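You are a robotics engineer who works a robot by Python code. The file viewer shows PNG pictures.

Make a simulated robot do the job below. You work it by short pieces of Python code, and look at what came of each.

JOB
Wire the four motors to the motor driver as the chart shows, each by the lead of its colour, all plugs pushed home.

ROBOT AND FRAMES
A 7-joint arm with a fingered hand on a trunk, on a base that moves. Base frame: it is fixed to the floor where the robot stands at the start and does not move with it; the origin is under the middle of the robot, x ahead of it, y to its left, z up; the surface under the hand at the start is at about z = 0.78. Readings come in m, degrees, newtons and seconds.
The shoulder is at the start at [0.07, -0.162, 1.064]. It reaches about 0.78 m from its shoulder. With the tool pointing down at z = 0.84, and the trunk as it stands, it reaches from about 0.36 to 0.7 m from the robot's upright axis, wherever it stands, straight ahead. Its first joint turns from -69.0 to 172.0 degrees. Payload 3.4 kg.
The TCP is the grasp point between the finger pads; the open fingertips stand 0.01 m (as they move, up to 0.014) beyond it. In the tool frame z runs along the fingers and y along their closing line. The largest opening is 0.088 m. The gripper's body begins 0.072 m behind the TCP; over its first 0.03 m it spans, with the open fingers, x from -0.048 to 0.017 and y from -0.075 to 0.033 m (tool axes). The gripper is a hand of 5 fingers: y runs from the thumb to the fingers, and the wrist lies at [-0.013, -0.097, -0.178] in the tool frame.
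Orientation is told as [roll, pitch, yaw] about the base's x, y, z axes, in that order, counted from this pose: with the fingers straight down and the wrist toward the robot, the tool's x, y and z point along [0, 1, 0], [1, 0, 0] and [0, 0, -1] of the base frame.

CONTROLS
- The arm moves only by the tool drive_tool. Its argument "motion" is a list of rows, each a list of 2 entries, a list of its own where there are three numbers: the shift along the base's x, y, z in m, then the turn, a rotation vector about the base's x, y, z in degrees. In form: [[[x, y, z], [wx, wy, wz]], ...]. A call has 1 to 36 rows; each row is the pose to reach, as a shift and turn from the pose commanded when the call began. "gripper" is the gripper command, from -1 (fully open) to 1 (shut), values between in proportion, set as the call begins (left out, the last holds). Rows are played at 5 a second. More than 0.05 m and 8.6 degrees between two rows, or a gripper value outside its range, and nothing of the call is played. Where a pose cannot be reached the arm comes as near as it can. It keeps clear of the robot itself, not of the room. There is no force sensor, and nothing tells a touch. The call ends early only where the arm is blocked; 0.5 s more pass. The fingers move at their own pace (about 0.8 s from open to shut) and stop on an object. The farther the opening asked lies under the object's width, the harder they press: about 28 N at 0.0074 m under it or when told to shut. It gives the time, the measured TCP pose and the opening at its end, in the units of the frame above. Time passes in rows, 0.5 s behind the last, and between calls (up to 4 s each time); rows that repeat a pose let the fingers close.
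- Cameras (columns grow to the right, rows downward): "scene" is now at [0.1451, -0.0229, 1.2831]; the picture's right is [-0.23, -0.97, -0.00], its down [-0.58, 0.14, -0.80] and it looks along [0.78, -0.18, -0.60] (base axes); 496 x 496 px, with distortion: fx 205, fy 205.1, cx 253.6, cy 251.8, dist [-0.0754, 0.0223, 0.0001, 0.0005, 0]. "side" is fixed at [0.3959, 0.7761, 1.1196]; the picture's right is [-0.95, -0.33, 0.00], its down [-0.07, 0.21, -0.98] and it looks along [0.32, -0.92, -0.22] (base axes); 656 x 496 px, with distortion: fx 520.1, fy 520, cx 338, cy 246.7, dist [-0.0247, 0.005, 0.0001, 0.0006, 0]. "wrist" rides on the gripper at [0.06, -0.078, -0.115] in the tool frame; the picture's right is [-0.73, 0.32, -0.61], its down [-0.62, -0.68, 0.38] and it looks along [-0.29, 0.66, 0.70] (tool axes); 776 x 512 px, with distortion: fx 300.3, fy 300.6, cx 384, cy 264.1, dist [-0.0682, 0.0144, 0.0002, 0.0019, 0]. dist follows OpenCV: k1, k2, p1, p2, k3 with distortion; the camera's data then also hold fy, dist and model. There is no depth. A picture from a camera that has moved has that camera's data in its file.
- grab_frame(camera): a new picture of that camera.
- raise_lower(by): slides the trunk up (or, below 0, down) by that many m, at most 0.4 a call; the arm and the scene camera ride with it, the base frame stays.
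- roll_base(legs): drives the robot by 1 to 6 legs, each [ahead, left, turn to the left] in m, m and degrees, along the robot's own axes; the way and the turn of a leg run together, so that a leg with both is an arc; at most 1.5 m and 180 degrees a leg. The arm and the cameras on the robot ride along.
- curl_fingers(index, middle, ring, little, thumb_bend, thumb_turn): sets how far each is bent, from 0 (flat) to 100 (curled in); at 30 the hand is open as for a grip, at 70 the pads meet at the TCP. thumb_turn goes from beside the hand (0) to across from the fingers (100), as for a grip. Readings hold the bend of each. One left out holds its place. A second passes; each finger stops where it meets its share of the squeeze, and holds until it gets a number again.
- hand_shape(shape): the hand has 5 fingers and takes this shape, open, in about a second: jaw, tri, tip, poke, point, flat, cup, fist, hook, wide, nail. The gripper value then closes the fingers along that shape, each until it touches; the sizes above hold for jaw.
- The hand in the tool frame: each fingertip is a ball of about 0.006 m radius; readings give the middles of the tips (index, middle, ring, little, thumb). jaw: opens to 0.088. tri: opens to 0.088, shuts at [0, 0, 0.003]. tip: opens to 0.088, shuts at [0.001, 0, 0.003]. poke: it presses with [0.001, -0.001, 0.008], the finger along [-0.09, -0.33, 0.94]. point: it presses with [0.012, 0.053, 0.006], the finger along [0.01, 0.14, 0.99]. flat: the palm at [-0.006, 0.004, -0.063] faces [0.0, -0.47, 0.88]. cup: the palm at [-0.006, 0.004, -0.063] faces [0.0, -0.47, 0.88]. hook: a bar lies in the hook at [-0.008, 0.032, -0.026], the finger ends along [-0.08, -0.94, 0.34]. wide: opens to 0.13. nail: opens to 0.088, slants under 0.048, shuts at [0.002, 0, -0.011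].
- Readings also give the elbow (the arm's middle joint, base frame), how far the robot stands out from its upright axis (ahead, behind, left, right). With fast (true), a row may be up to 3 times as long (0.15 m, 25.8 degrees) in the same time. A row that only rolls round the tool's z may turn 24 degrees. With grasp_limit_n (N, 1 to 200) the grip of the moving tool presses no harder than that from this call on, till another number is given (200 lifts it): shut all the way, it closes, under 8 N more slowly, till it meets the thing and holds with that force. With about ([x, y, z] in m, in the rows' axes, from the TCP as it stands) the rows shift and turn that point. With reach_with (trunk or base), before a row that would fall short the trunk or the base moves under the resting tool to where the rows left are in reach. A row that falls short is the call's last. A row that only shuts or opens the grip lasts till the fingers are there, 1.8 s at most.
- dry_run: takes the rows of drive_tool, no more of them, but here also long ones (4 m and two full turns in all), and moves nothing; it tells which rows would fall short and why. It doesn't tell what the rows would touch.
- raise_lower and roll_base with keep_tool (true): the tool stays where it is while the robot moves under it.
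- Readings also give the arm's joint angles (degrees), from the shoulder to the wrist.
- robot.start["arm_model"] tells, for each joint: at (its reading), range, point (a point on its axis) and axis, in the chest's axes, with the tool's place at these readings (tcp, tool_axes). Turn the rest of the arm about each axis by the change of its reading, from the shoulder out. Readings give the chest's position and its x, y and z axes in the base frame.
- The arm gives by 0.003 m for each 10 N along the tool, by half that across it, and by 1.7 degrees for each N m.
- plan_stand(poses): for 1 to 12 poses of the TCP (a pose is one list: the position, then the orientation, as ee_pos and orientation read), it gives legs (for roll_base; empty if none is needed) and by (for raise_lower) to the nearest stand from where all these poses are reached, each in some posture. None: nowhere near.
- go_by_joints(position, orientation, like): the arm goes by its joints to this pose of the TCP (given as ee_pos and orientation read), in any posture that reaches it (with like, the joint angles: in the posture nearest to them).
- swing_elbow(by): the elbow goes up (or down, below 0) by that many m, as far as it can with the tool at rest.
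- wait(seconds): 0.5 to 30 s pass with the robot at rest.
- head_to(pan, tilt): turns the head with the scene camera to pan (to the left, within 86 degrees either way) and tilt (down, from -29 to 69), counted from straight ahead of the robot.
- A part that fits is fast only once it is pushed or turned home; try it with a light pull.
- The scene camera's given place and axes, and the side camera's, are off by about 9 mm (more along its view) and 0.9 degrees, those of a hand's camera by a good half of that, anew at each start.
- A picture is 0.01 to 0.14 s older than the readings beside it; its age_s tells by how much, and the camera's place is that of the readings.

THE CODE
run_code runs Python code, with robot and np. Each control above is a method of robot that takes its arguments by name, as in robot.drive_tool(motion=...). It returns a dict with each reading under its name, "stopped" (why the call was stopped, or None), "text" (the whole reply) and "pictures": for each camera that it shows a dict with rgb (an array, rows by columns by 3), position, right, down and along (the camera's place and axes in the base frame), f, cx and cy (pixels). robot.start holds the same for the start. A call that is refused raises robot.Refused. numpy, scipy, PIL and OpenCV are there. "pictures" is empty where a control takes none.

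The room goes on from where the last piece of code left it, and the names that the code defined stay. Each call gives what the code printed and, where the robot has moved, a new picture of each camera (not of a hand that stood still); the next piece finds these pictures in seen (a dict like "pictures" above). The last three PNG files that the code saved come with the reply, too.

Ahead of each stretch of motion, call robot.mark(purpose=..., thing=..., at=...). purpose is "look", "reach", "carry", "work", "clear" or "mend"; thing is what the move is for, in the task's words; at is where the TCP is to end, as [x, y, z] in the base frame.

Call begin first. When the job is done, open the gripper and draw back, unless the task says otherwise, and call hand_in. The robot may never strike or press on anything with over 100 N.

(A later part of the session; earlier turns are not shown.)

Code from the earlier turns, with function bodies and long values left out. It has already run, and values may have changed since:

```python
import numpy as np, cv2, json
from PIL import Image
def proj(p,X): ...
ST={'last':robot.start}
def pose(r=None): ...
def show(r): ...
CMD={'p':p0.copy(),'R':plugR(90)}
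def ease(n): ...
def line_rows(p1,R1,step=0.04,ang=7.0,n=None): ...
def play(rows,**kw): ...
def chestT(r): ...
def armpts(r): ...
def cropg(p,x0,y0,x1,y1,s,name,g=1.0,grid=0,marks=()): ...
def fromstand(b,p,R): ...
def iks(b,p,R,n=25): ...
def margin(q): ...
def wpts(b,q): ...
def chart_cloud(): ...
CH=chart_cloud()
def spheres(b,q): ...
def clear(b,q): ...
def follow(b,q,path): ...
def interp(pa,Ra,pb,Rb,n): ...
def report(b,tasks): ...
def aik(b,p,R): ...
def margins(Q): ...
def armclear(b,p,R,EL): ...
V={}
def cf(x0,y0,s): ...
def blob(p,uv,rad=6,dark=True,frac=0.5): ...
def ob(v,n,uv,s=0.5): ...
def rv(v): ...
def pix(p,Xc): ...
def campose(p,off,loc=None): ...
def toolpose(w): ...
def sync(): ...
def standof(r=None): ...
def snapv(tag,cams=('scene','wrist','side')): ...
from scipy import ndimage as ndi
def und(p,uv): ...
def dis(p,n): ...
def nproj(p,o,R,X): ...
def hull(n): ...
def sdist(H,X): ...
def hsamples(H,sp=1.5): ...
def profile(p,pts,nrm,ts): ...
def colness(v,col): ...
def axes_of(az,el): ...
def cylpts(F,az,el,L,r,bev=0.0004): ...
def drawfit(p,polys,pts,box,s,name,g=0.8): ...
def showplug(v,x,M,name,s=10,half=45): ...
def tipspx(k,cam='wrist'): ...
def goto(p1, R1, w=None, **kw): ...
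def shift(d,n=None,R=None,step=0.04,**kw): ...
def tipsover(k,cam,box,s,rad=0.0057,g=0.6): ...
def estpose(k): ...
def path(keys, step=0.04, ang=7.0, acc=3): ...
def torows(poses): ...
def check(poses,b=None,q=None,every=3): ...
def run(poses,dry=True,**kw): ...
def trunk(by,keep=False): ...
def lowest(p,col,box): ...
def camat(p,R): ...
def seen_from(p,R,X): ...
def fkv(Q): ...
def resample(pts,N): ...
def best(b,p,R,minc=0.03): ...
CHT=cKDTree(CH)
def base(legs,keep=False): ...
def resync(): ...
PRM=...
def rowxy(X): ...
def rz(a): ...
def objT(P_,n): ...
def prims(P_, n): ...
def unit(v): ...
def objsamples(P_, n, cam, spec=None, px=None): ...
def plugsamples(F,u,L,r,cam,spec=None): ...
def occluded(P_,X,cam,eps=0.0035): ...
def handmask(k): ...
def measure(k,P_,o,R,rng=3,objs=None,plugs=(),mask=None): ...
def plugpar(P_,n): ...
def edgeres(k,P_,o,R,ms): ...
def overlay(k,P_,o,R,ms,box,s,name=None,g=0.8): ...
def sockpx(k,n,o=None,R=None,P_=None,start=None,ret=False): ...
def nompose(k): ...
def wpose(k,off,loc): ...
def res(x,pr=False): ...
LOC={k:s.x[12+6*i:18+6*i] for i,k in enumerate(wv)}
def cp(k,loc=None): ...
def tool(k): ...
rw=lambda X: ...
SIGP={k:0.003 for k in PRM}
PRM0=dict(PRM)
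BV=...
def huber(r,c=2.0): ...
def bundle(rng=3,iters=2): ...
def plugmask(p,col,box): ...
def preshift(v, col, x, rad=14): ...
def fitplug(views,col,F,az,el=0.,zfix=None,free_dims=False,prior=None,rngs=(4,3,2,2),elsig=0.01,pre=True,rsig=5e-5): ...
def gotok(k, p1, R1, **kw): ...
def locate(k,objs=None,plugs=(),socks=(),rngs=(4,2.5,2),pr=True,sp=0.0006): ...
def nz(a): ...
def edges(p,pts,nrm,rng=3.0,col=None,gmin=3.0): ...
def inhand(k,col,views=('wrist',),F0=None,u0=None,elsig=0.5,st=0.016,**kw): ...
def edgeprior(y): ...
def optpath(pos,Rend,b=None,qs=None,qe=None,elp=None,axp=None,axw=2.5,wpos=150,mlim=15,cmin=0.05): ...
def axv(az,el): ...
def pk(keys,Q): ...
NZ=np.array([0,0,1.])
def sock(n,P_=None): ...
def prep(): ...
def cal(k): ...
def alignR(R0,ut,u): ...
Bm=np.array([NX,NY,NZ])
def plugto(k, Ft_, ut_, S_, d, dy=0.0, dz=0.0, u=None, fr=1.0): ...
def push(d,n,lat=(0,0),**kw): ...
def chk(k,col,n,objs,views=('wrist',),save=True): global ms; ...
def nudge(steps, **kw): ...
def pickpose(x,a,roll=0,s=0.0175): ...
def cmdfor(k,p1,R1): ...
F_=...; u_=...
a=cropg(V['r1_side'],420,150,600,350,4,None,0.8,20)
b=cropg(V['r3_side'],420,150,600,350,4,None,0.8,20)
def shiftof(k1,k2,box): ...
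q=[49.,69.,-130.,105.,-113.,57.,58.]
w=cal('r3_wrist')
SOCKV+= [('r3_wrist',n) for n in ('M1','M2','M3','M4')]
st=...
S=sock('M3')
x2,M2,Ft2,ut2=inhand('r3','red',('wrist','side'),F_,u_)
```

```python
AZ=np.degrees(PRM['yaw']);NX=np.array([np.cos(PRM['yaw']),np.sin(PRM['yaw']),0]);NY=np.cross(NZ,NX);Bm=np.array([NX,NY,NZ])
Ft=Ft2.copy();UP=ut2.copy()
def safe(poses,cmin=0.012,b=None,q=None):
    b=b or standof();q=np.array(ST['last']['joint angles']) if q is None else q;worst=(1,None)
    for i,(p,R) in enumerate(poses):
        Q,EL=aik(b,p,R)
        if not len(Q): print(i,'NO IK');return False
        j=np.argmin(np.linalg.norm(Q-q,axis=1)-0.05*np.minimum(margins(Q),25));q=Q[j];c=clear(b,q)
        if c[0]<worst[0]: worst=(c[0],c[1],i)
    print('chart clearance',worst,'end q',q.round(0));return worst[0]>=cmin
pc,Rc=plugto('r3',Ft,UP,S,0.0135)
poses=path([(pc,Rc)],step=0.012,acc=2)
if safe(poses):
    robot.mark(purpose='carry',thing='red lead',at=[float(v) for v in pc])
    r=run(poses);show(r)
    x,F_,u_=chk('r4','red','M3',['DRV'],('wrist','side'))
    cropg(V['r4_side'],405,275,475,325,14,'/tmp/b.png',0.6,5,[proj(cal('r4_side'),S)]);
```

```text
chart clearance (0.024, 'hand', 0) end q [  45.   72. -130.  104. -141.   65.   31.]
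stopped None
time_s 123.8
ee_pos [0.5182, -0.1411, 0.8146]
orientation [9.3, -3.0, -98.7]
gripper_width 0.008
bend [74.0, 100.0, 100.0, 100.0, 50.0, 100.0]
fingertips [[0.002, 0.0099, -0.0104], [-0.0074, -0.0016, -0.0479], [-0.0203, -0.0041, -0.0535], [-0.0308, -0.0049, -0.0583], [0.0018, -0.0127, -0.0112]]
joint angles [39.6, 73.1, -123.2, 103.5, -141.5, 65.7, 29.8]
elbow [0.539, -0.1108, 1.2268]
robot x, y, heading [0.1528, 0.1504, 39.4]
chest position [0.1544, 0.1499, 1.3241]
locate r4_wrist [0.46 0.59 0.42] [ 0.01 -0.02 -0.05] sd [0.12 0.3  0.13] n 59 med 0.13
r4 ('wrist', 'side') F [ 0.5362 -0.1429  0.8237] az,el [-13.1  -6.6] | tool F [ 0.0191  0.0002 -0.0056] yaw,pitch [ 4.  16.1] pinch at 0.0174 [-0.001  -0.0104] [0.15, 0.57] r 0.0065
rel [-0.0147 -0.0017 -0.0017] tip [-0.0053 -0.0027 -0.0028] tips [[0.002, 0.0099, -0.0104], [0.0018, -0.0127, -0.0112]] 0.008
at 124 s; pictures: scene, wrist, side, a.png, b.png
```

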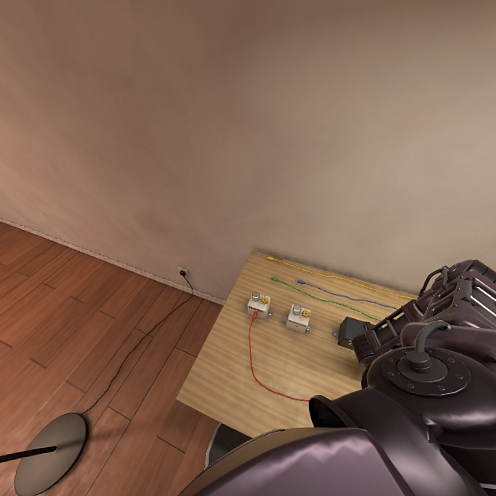

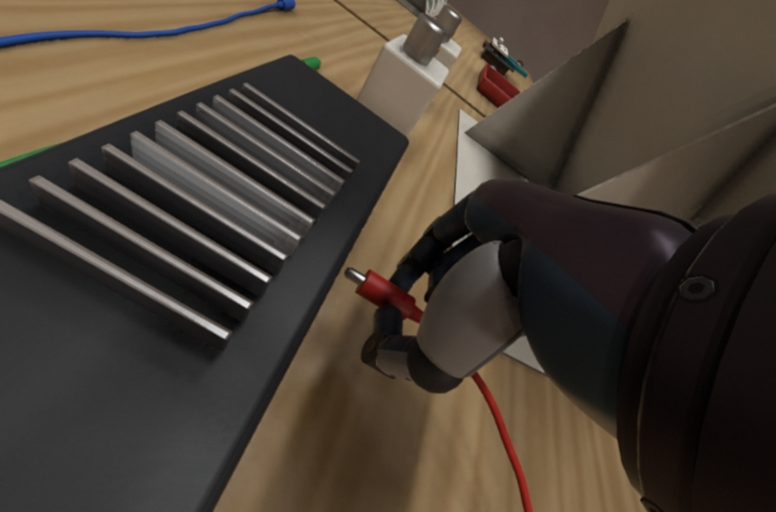

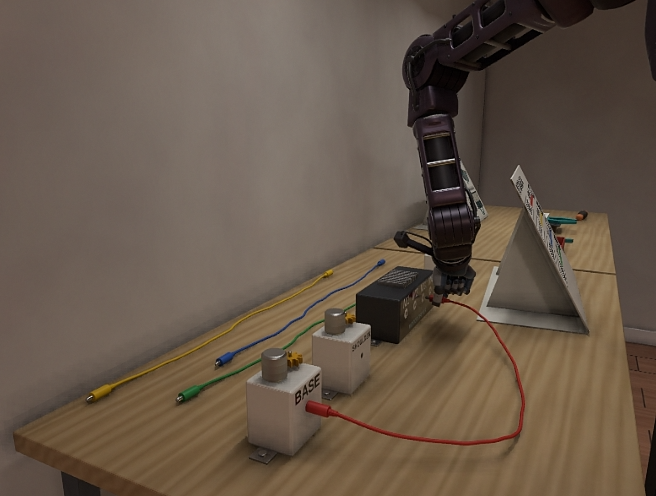

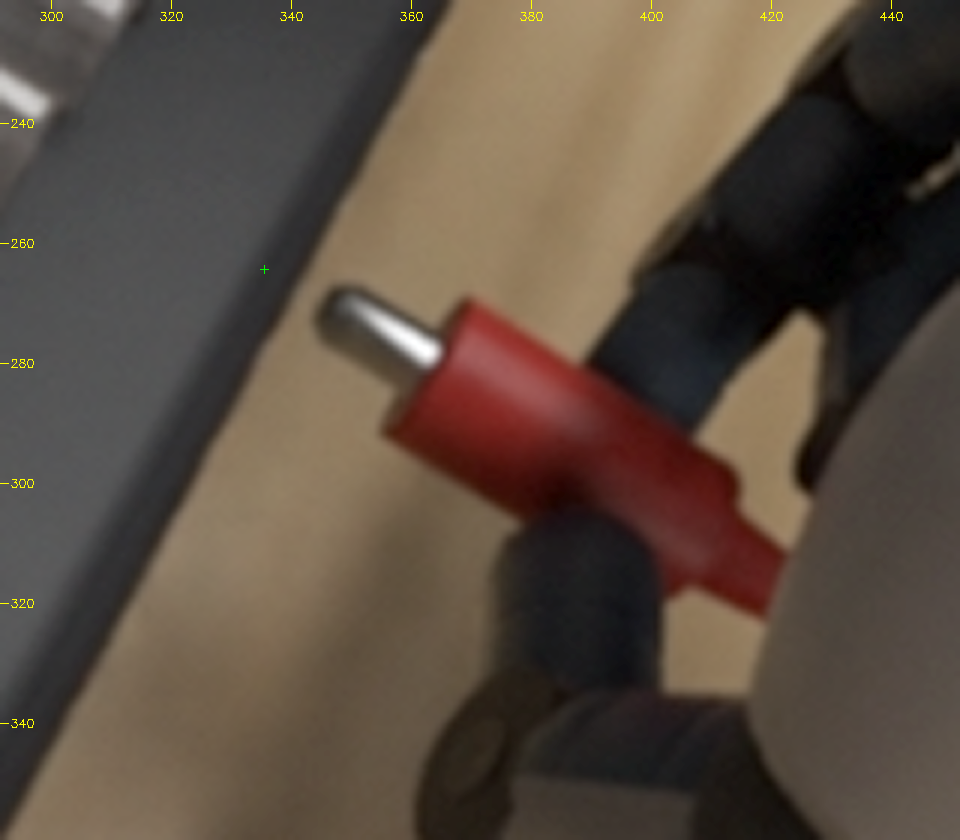

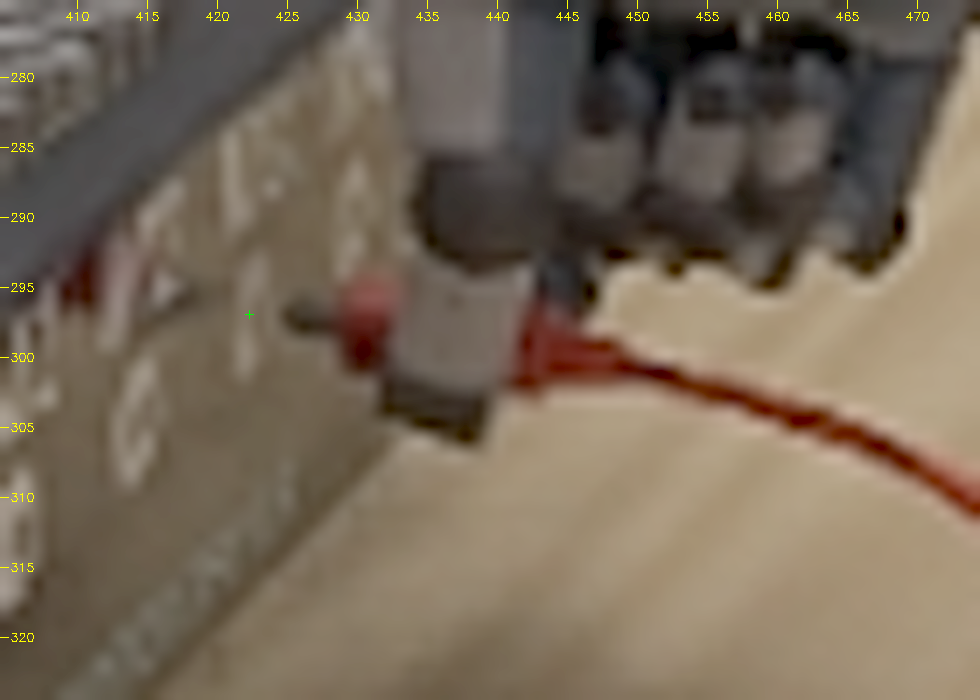

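```python
def sideprof(k,F,u,ss,half=0.013,cam='side'):
    p=V[k+'_'+cam];o,R=cp(k+'_'+cam);n=unit(np.cross(u,F-o));n*=np.sign(n[2]);ts=np.arange(-half,half+1e-9,0.0002)
    X=F+np.array(ss)[:,None,None]*u+ts[None,:,None]*n;uv=pix(p,(X-o)@R)
    v=np.stack([ndi.map_coordinates(p['rgb'][...,c].astype(float),[uv[...,1],uv[...,0]],order=3) for c in range(3)],-1)
    return v,ts,n
def strip(k,F,u,cam='side',half=0.013):
    ss=np.arange(0.022,-0.056,-0.0002);v,ts,n=sideprof(k,F,u,ss,half,cam);im=np.clip(v,0,255).transpose(1,0,2)[::-1]
    im=cv2.resize((255*(im/255)**0.7).astype(np.uint8),None,fx=3,fy=3,interpolation=cv2.INTER_CUBIC);im=np.ascontiguousarray(im)
    T=lambda s,t:(int((0.022-s)/0.0002*3),int((half-t)/0.0002*3))
    for s0,s1,r in ((0.0095,0,0.0026),(0,-0.026,0.0065),(-0.026,-0.036,0.0033)):
        for sg in (-1,1): cv2.line(im,T(s0,sg*r),T(s1,sg*r),(0,255,255),1)
    cv2.line(im,T(0.022,0),T(-0.056,0),(0,255,0),1)
    return im
def toolplug(k,F_t,yaw,pitch):
    t,Rt=tool(k);ut=np.array([0,np.sin(np.radians(yaw)),np.sin(np.radians(pitch))]);ut[0]=np.sqrt(1-ut@ut)
    return t+Rt@(np.array(F_t)+ut*0.0176),Rt@ut
pin=[0.0025,-0.0011,-0.0104]
ims=[strip('r4',*toolplug('r4',pin,y,p_)) for y,p_ in ((-2.5,9.2),(1.5,13.5))]+[strip('r3',*toolplug('r3',pin,y,p_)) for y,p_ in ((-2.5,9.2),)]
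Image.fromarray(np.vstack(ims)).save('/tmp/a.png')
Image.fromarray(np.vstack([strip('r3',*toolplug('r3',pin,1.5,13.5)),strip('r1',sock('BASE')+NX*0.0004,axes_of(np.radians(-6.1),np.radians(2))[0]),strip('r4',*toolplug('r4',pin,1.5,13.5),cam='wrist')])).save('/tmp/b.png')
```

```text
at 124 s; pictures: a.png, b.png
```

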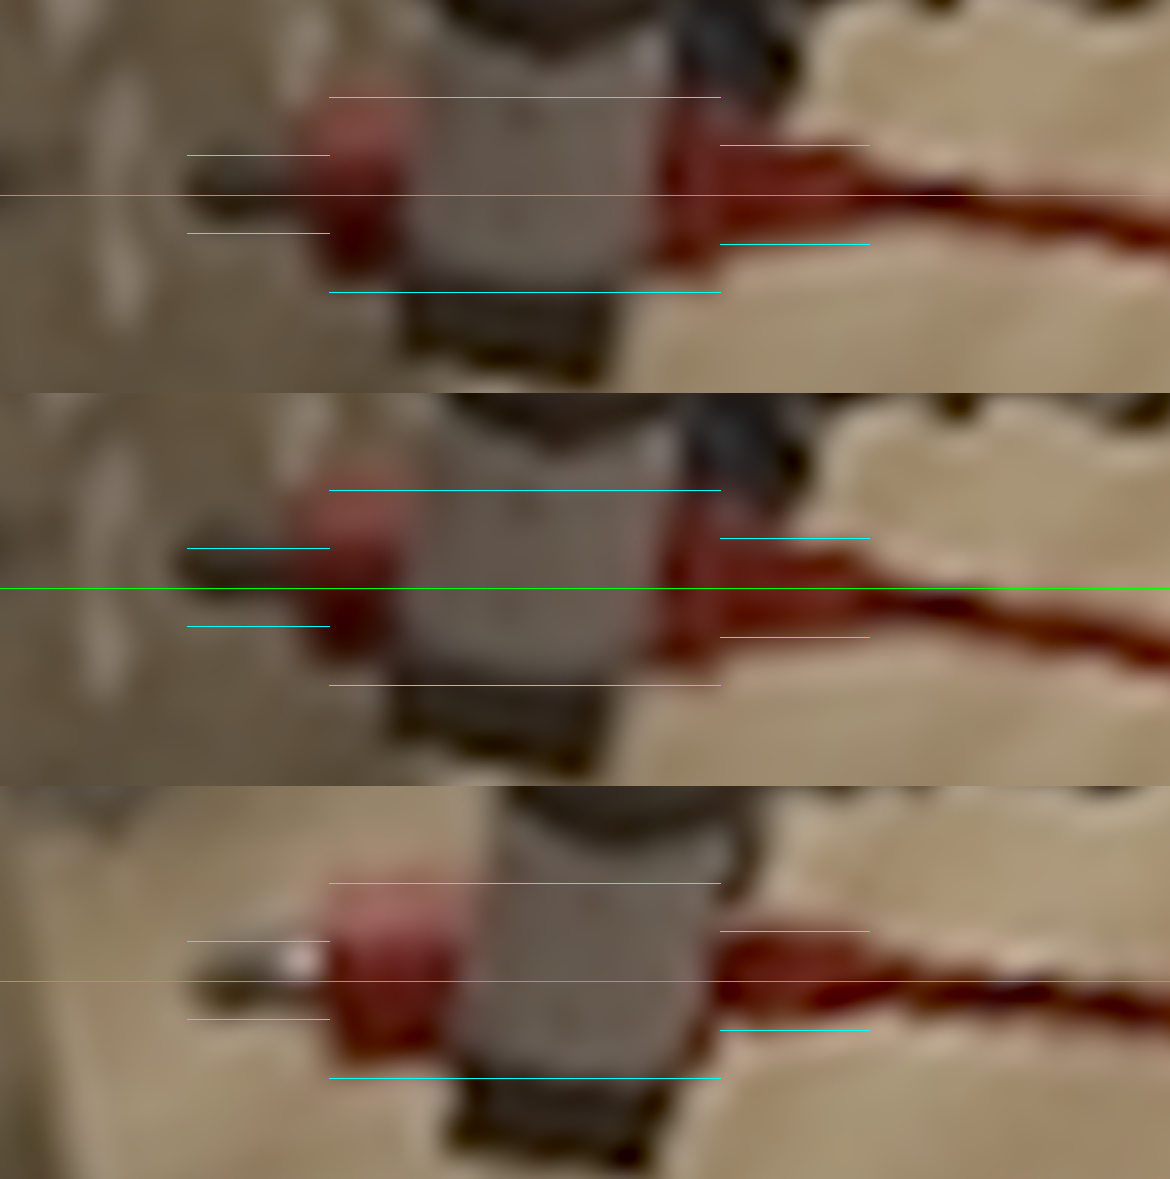

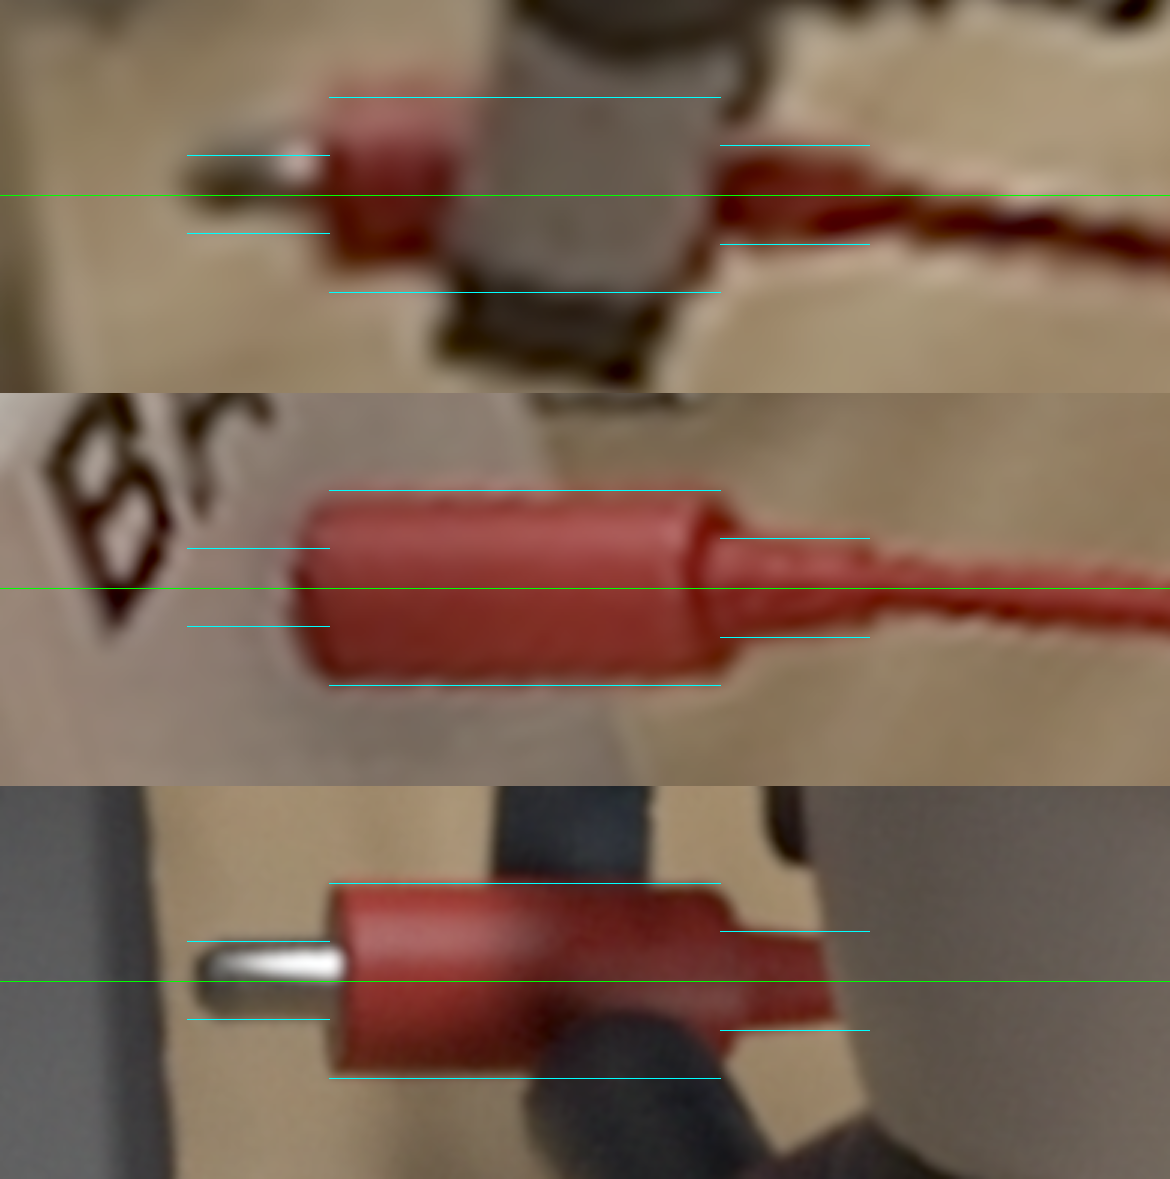

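```python
ims=[strip('r2',*toolplug('r2',[0.0025,-0.0001,-0.0108],0.2,15.1),cam='wrist',half=0.009),strip('r3',*toolplug('r3',pin,1.5,13.5),cam='wrist',half=0.009),strip('r3',*toolplug('r3',pin,-2.5,9.2),cam='wrist',half=0.009),strip('r4',*toolplug('r4',pin,-2.5,9.2),cam='wrist',half=0.009)]
Image.fromarray(cv2.resize(np.vstack(ims)[:,130:900],None,fx=1.3,fy=1.3,interpolation=cv2.INTER_CUBIC)).save('/tmp/a.png')
```

```text
at 124 s; pictures: a.png
```

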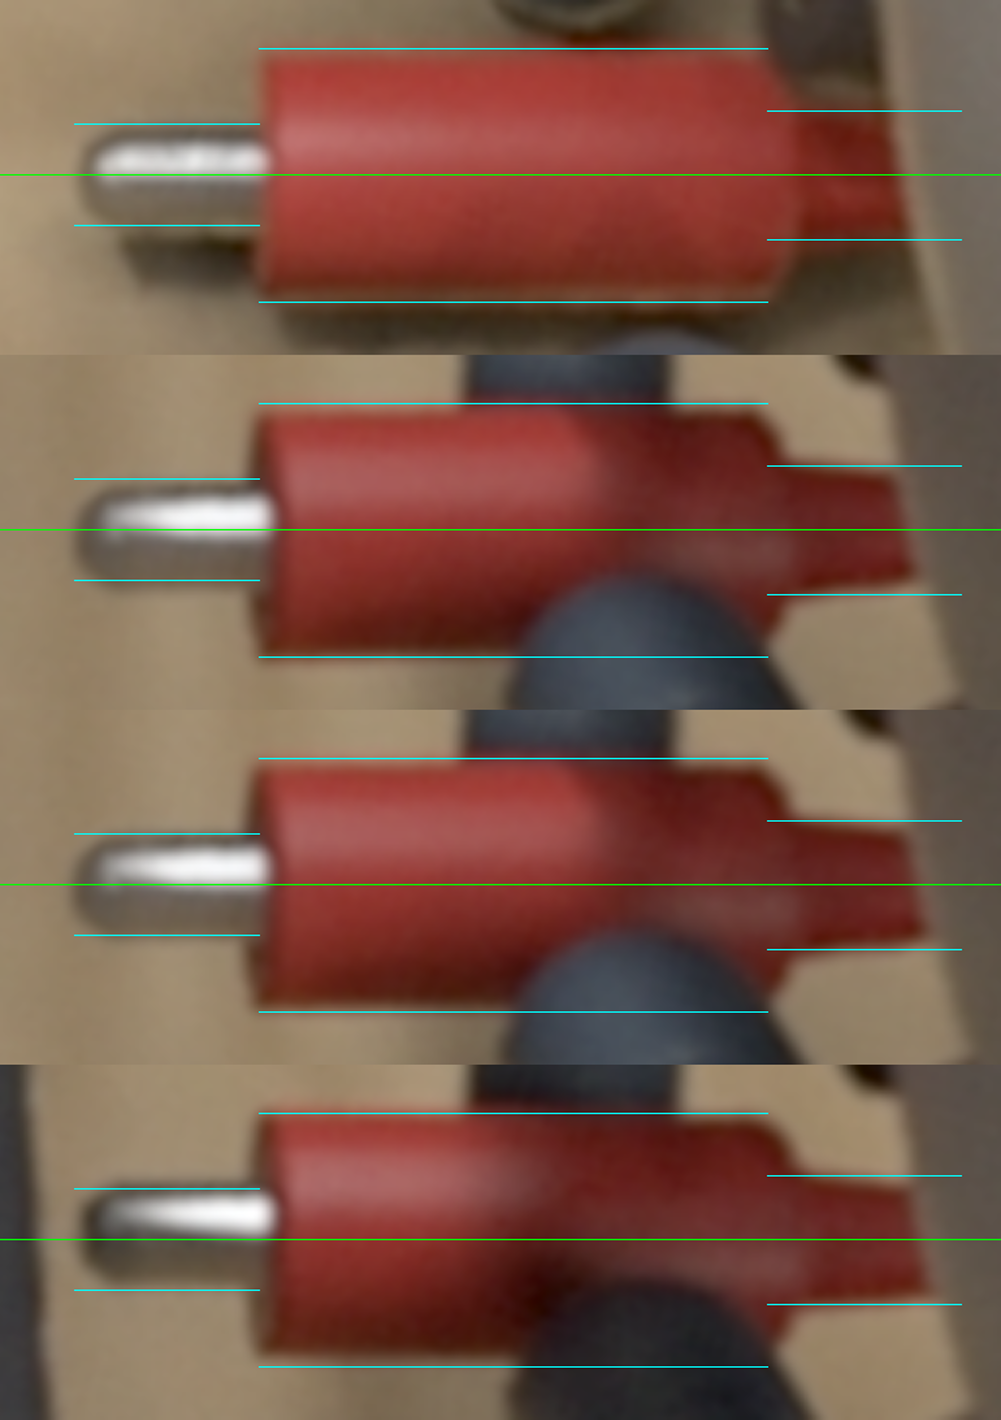

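```python
def refine(k,F,u,wo,so,sw=(0.005,-0.022),ss=(0.003,-0.031),dF=0.):
    # shift the axis by offsets (mm, strip-up positive) seen in the wrist and side strips at two stations each
    ow=cp(k+'_wrist')[0];os_=cp(k+'_side')[0]
    def nn(o): n=unit(np.cross(u,F-o));return n*np.sign(n[2])
    A=np.array([nn(ow),nn(os_),u]);P=[]
    for s in (0.0,-0.03):
        a=wo[0]+(wo[1]-wo[0])*(s-sw[0])/(sw[1]-sw[0]);b=so[0]+(so[1]-so[0])*(s-ss[0])/(ss[1]-ss[0])
        P.append(F+u*s+np.linalg.solve(A,np.array([a,b,dF])/1000))
    u2=unit(P[0]-P[1]);t,Rt=tool(k);Ft_=Rt.T@(P[0]-t);ut=Rt.T@u2;s_=(Ft_[0]-0.0025)/ut[0]
    print('az,el',np.degrees([np.arctan2(u2[1],u2[0]),np.arcsin(u2[2])]).round(1),'yaw,pitch',np.degrees(np.arcsin(ut[1:])).round(1),'pinch',round(s_,4),(Ft_-s_*ut)[1:])
    return P[0],u2,Ft_,ut
F,u=toolplug('r4',pin,-2.5,9.2);print(Bm@(F-S),Bm@(F+u*0.0095-S))
F,u,F_,u_=refine('r4',F,u,(0.5,0.05),(0.75,0.25),dF=-0.3);print('rel',Bm@(F-S),'tip',Bm@(F+u*0.0095-S))
Image.fromarray(np.vstack([strip('r4',F,u,'wrist'),strip('r4',F,u),strip('r4',S,NX)])).save('/tmp/a.png')
```

```text
[-0.0142  0.0005  0.0003] [-0.0047  0.0006  0.0003]
az,el [-6.9  0.6] yaw,pitch [-1.8  8.6] pinch 0.0174 [-0.0014 -0.011 ]
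rel [-0.0145  0.0006  0.0011] tip [-0.005   0.0005  0.0012]
at 124 s; pictures: a.png
```

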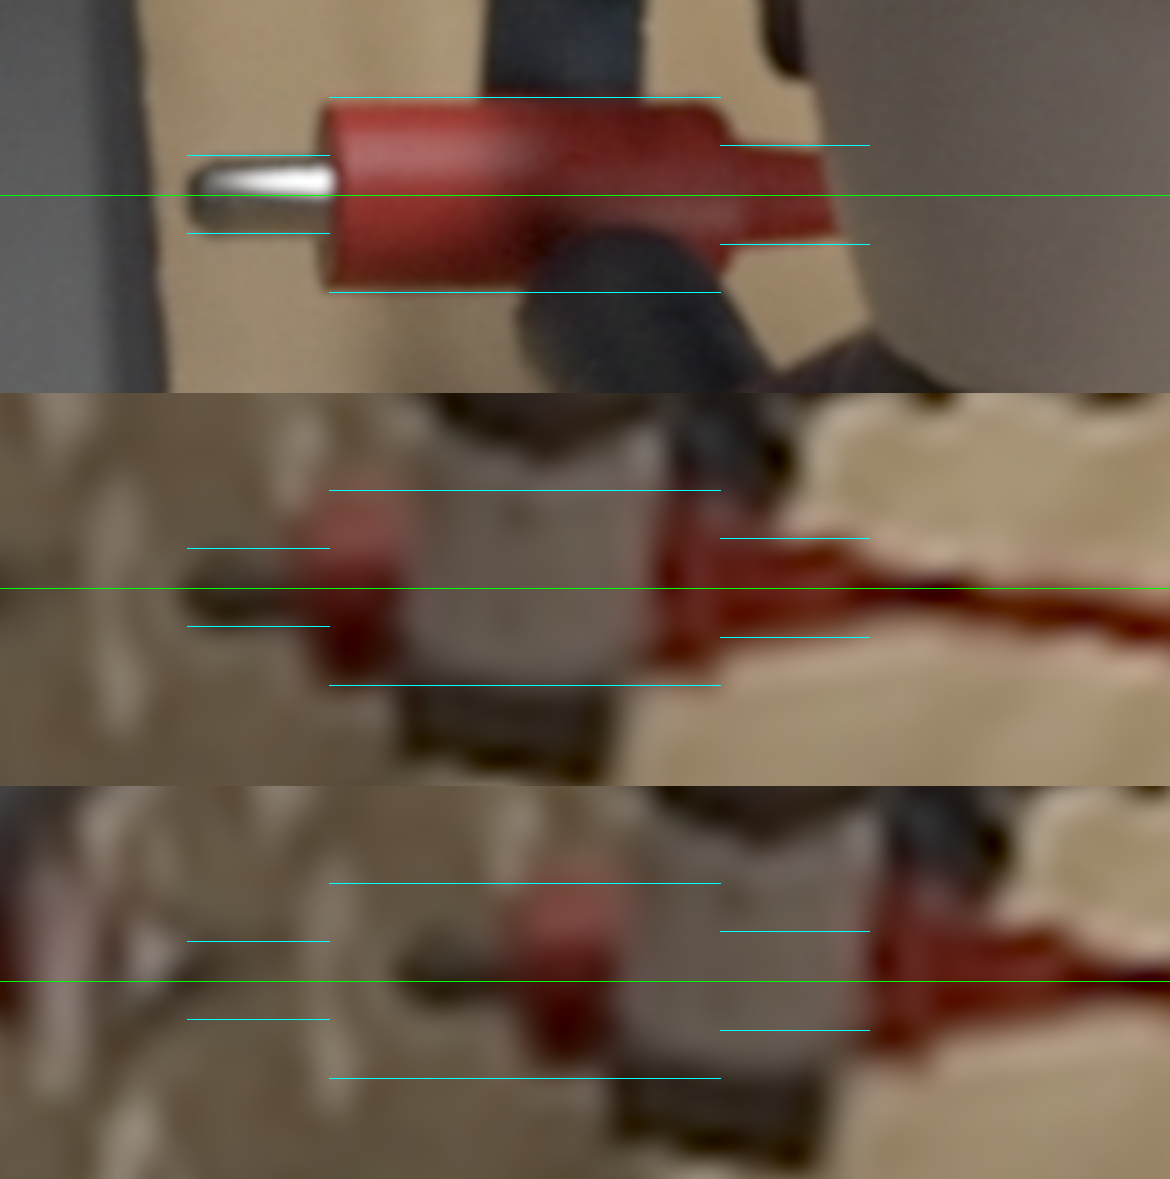

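```python
Ft=F_.copy();UP=u_.copy()
poses=[plugto('r4',Ft,UP,S,d,dz=0.0001) for d in (0.0125,0.010,0.0075,0.0045)]
robot.mark(purpose='work',thing='red lead',at=[float(v) for v in plugto('r4',Ft,UP,S,0)[0]])
def lag(k,k0,c0):
    t,_=tool(k);t0,_=tool(k0);return Bm@((CMD['p']-c0)-(t-t0))*1000
c0=CMD['p'].copy();r=run(poses)
def look(k,n,objs,k0=None,c0=None,side=True):
    snapv(k);ms=locate(k,objs);t,Rt=tool(k);F=t+Rt@Ft;u=Rt@UP;S_=sock(n)
    print('rigid front rel',(Bm@(F-S_)*1000).round(1),'tips',np.array(ST['last']['fingertips'])[[0,4]].round(4).tolist(),ST['last']['gripper_width'])
    if k0: print('lag',lag(k,k0,c0).round(1))
    Image.fromarray(np.vstack([strip(k,S_-NX*0.0,NX,'wrist')]+([strip(k,S_,NX)] if side else []))).save('/tmp/a.png')
look('r5','M3',['DRV','EL'],'r4',c0)
```

```text
locate r5_wrist [ 0.65 -0.05  0.53] [ 0.04 -0.01 -0.08] sd [0.11 0.21 0.1 ] n 170 med 0.29
rigid front rel [-5.8  0.4 -1. ] tips [[0.002, 0.0099, -0.0104], [0.0008, -0.0126, -0.012]] 0.0081
lag [ 1.2 -0.4  1.1]
at 125 s; pictures: scene, wrist, side, a.png
```

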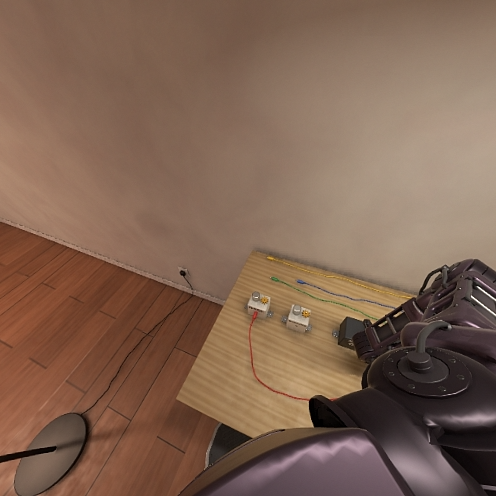

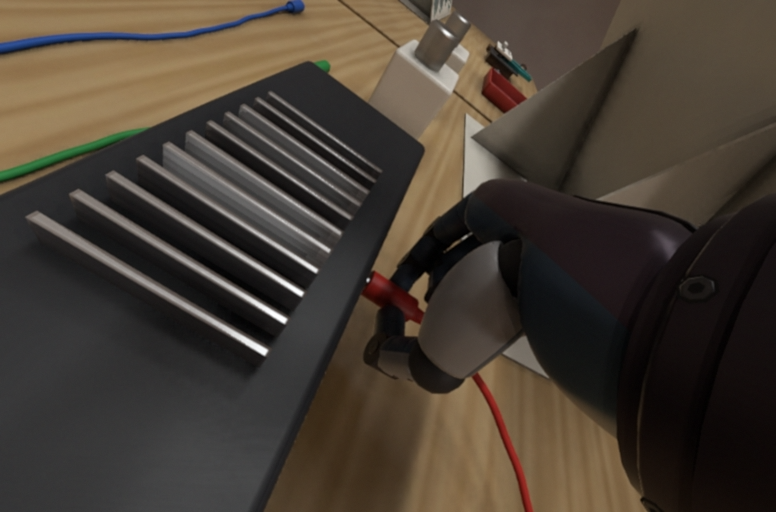

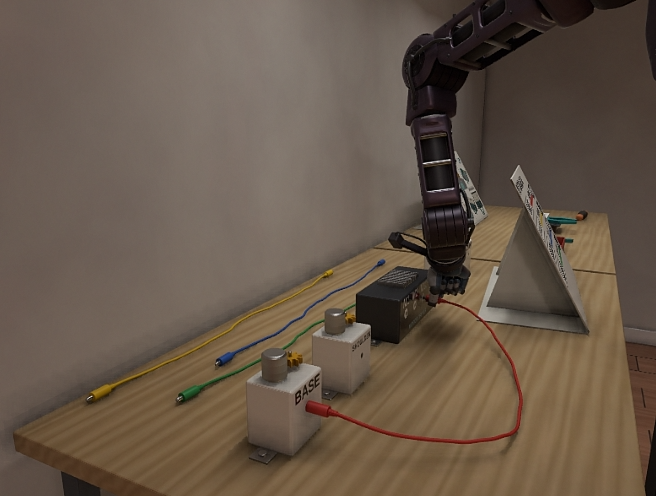

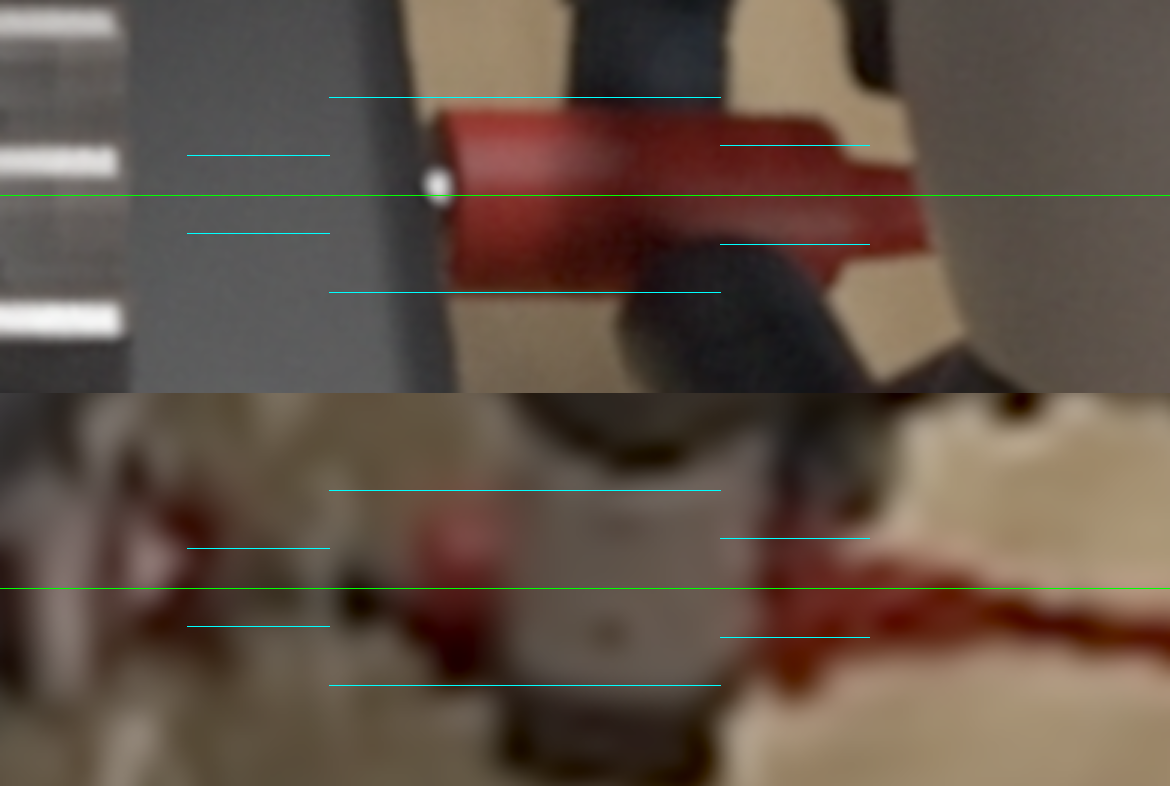

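```python
c0=CMD['p'].copy()
r=nudge([(1,0,0.6,0,0),(3.5,0,1,0,0),(6.5,0,1,0,0),(9.5,0,1,0,0),(12.5,0,1,0,0),(15,0,1,0,0)],grasp_limit_n=22)
look('r6','M3',['DRV','EL'],'r5',c0)
```

```text
locate r6_wrist [-0.02 -1.3   0.53] [-0.04  0.02  0.03] sd [0.14 0.23 0.16] n 154 med 0.3
rigid front rel [ 1.9 -3.2  0.9] tips [[0.0031, 0.0079, -0.0095], [-0.0046, -0.0098, -0.0145]] 0.0055
lag [ 7.4  3.6 -1. ]
at 127 s; pictures: scene, wrist, side, a.png
```

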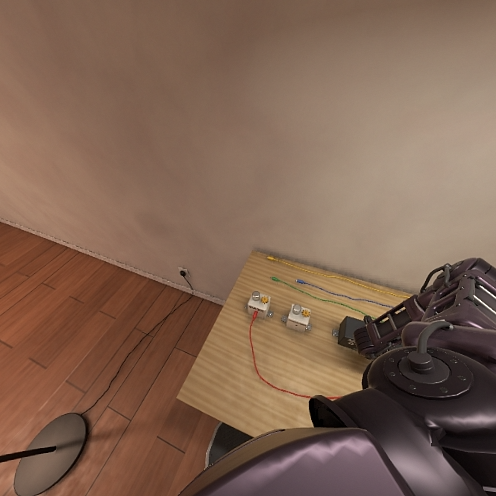

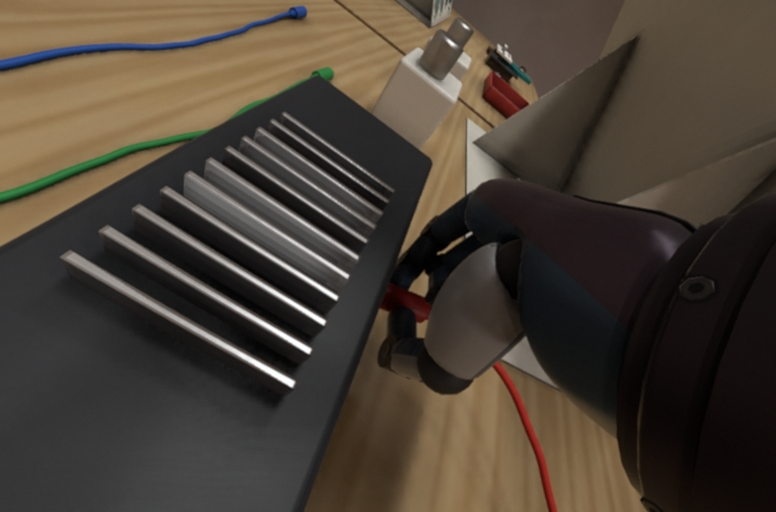

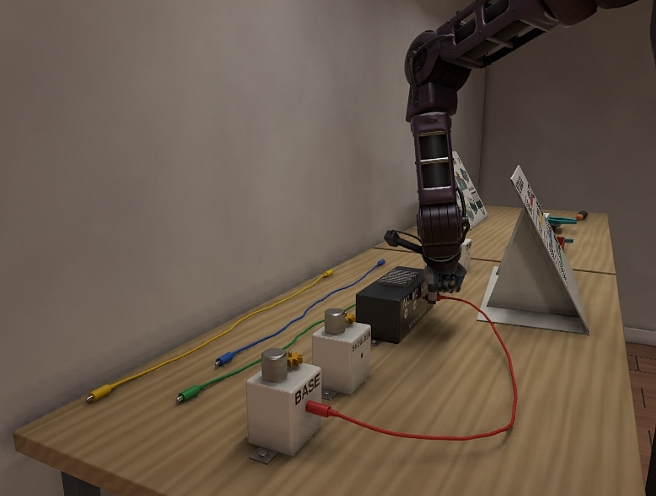

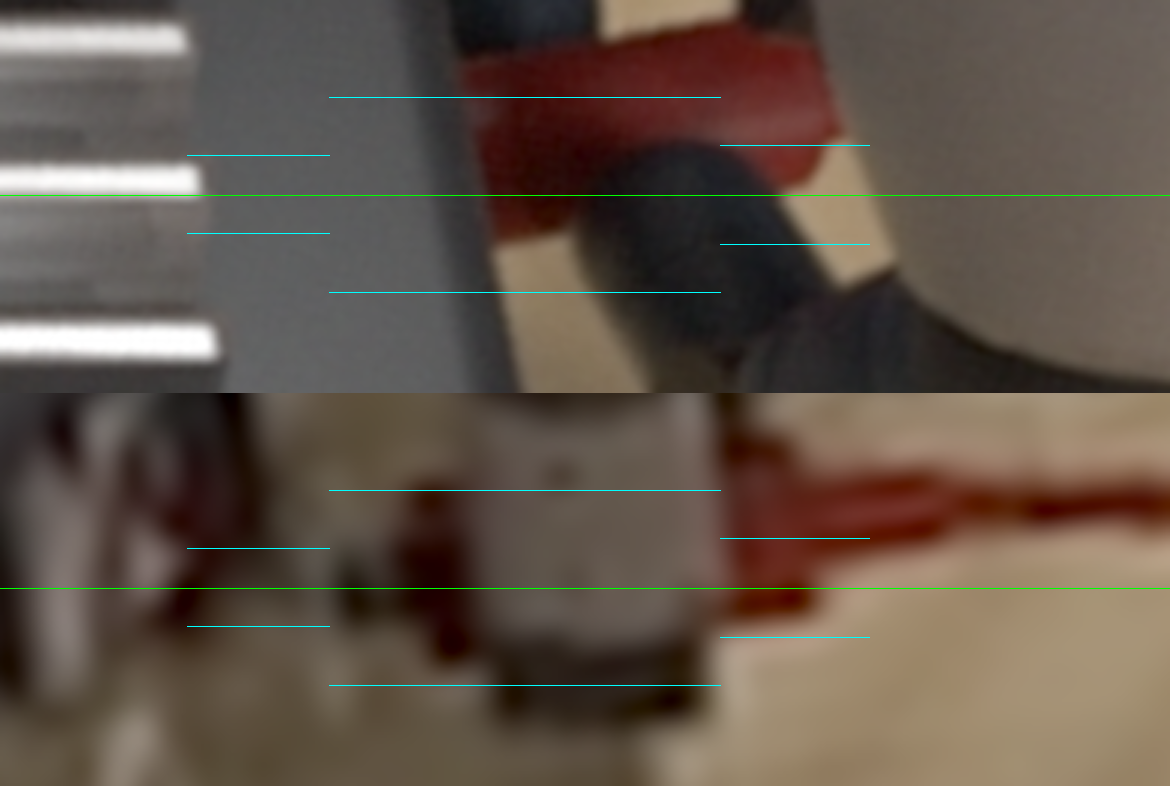

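```python
robot.mark(purpose='mend',thing='red lead',at=[float(v) for v in CMD['p']-NX*0.009])
c0=CMD['p'].copy()
r=nudge([(-3,0.5,-0.4,-1,0),(-6,1.0,-0.8,-2,0),(-9,1.3,-1.1,-3,0)])
look('r7','M3',['DRV','EL'],'r6',c0)
```

```text
locate r7_wrist [ 0.77 -1.09 -0.49] [-0.02  0.   -0.01] sd [0.12 0.22 0.13] n 164 med 0.28
rigid front rel [-0.1 -2.  -0.8] tips [[0.0031, 0.0079, -0.0095], [-0.0012, -0.0097, -0.0133]] 0.0059
lag [-7.  -0.8  0.8]
at 128 s; pictures: scene, wrist, side, a.png
```

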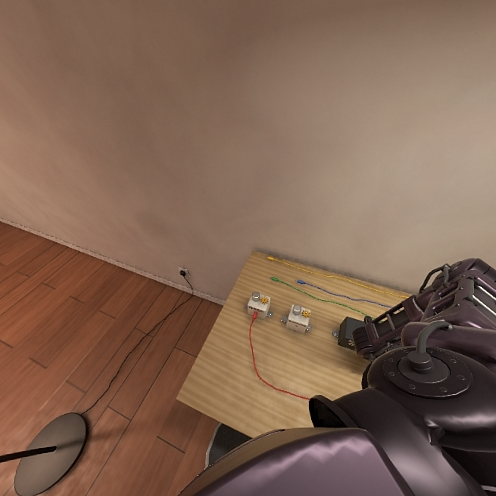

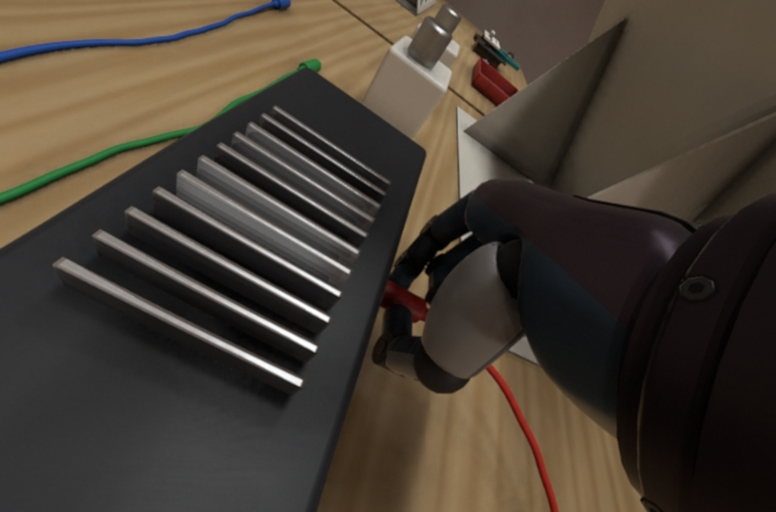

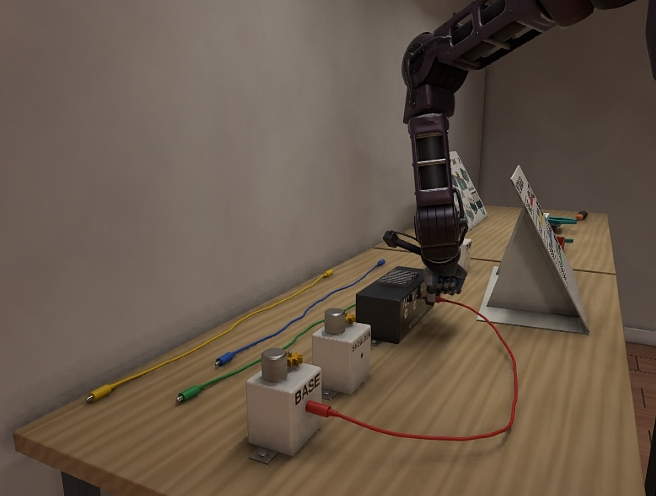

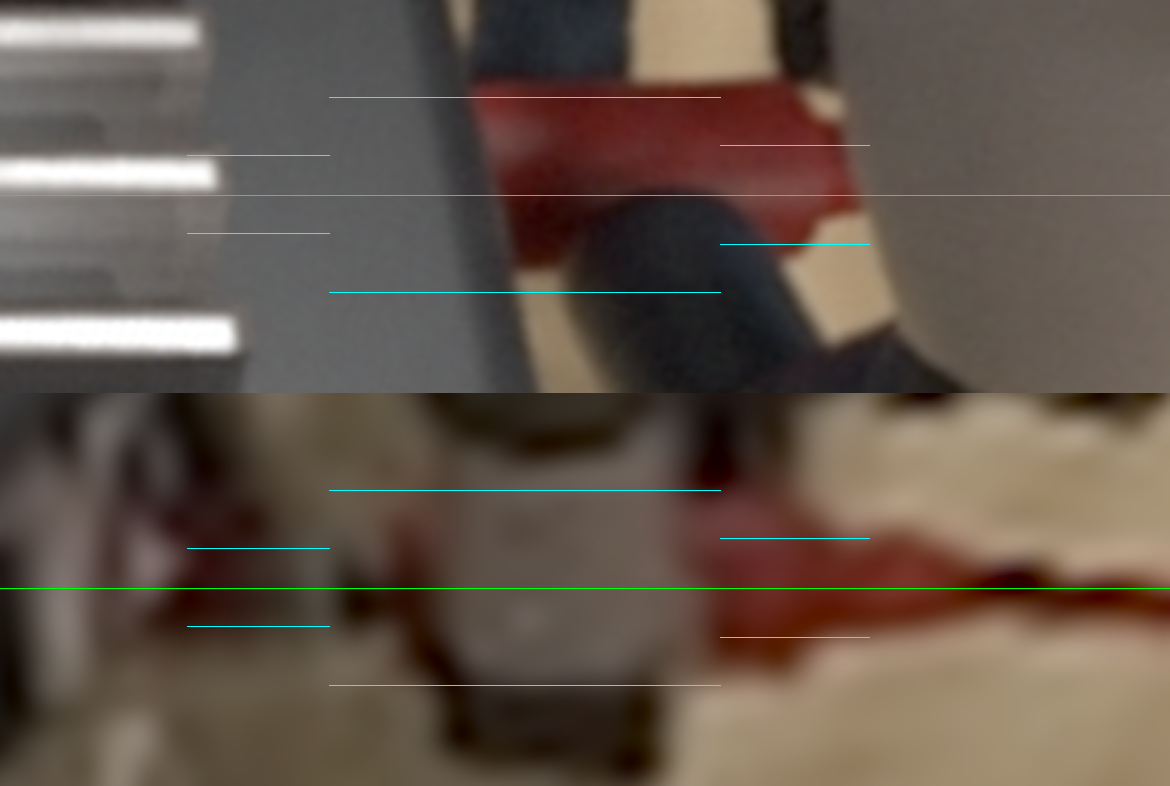

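```python
t7,R7_=tool('r7');tun=t7+Bm.T@np.array([1.5,2.0,0.6])/1000
pinch=tun+R7_@np.array([0.0025,-0.0012,-0.0108]);print('pinch rel',Bm@(pinch-S)*1000)
d=(np.array([-26.0,0,0])-Bm@(pinch-S)*1000);print(d)
c0=CMD['p'].copy()
r=nudge([(-1,d[1]*0.5,0,0,0),(d[0]*0.35,d[1],d[2]*0.5,0.5,1),(d[0]*0.7,d[1],d[2],1,2.5),(d[0],d[1],d[2]+0.0,1.5,4)],gripper=0.6)
look('r8','M3',['DRV','EL'],'r7',c0);t8,R8_=tool('r8');print('pinch rel',Bm@(t8+R8_@np.array([0.0025,-0.0012,-0.0108])-S)*1000)
```

```text
pinch rel [-15.9586   0.7284  -0.5347]
[-10.0414  -0.7284   0.5347]
locate r8_wrist [ 1.29 -0.13  0.03] [-0.02 -0.02 -0.03] sd [0.11 0.23 0.14] n 168 med 0.33
rigid front rel [-8.7 -0.5  0.8] tips [[0.0019, 0.0145, -0.0098], [0.0014, -0.0148, -0.0124]] 0.0181
lag [-2.3 -1.8  0.1]
pinch rel [-25.9576  -0.1891  -0.6452]
at 129 s; pictures: scene, wrist, side, a.png
```

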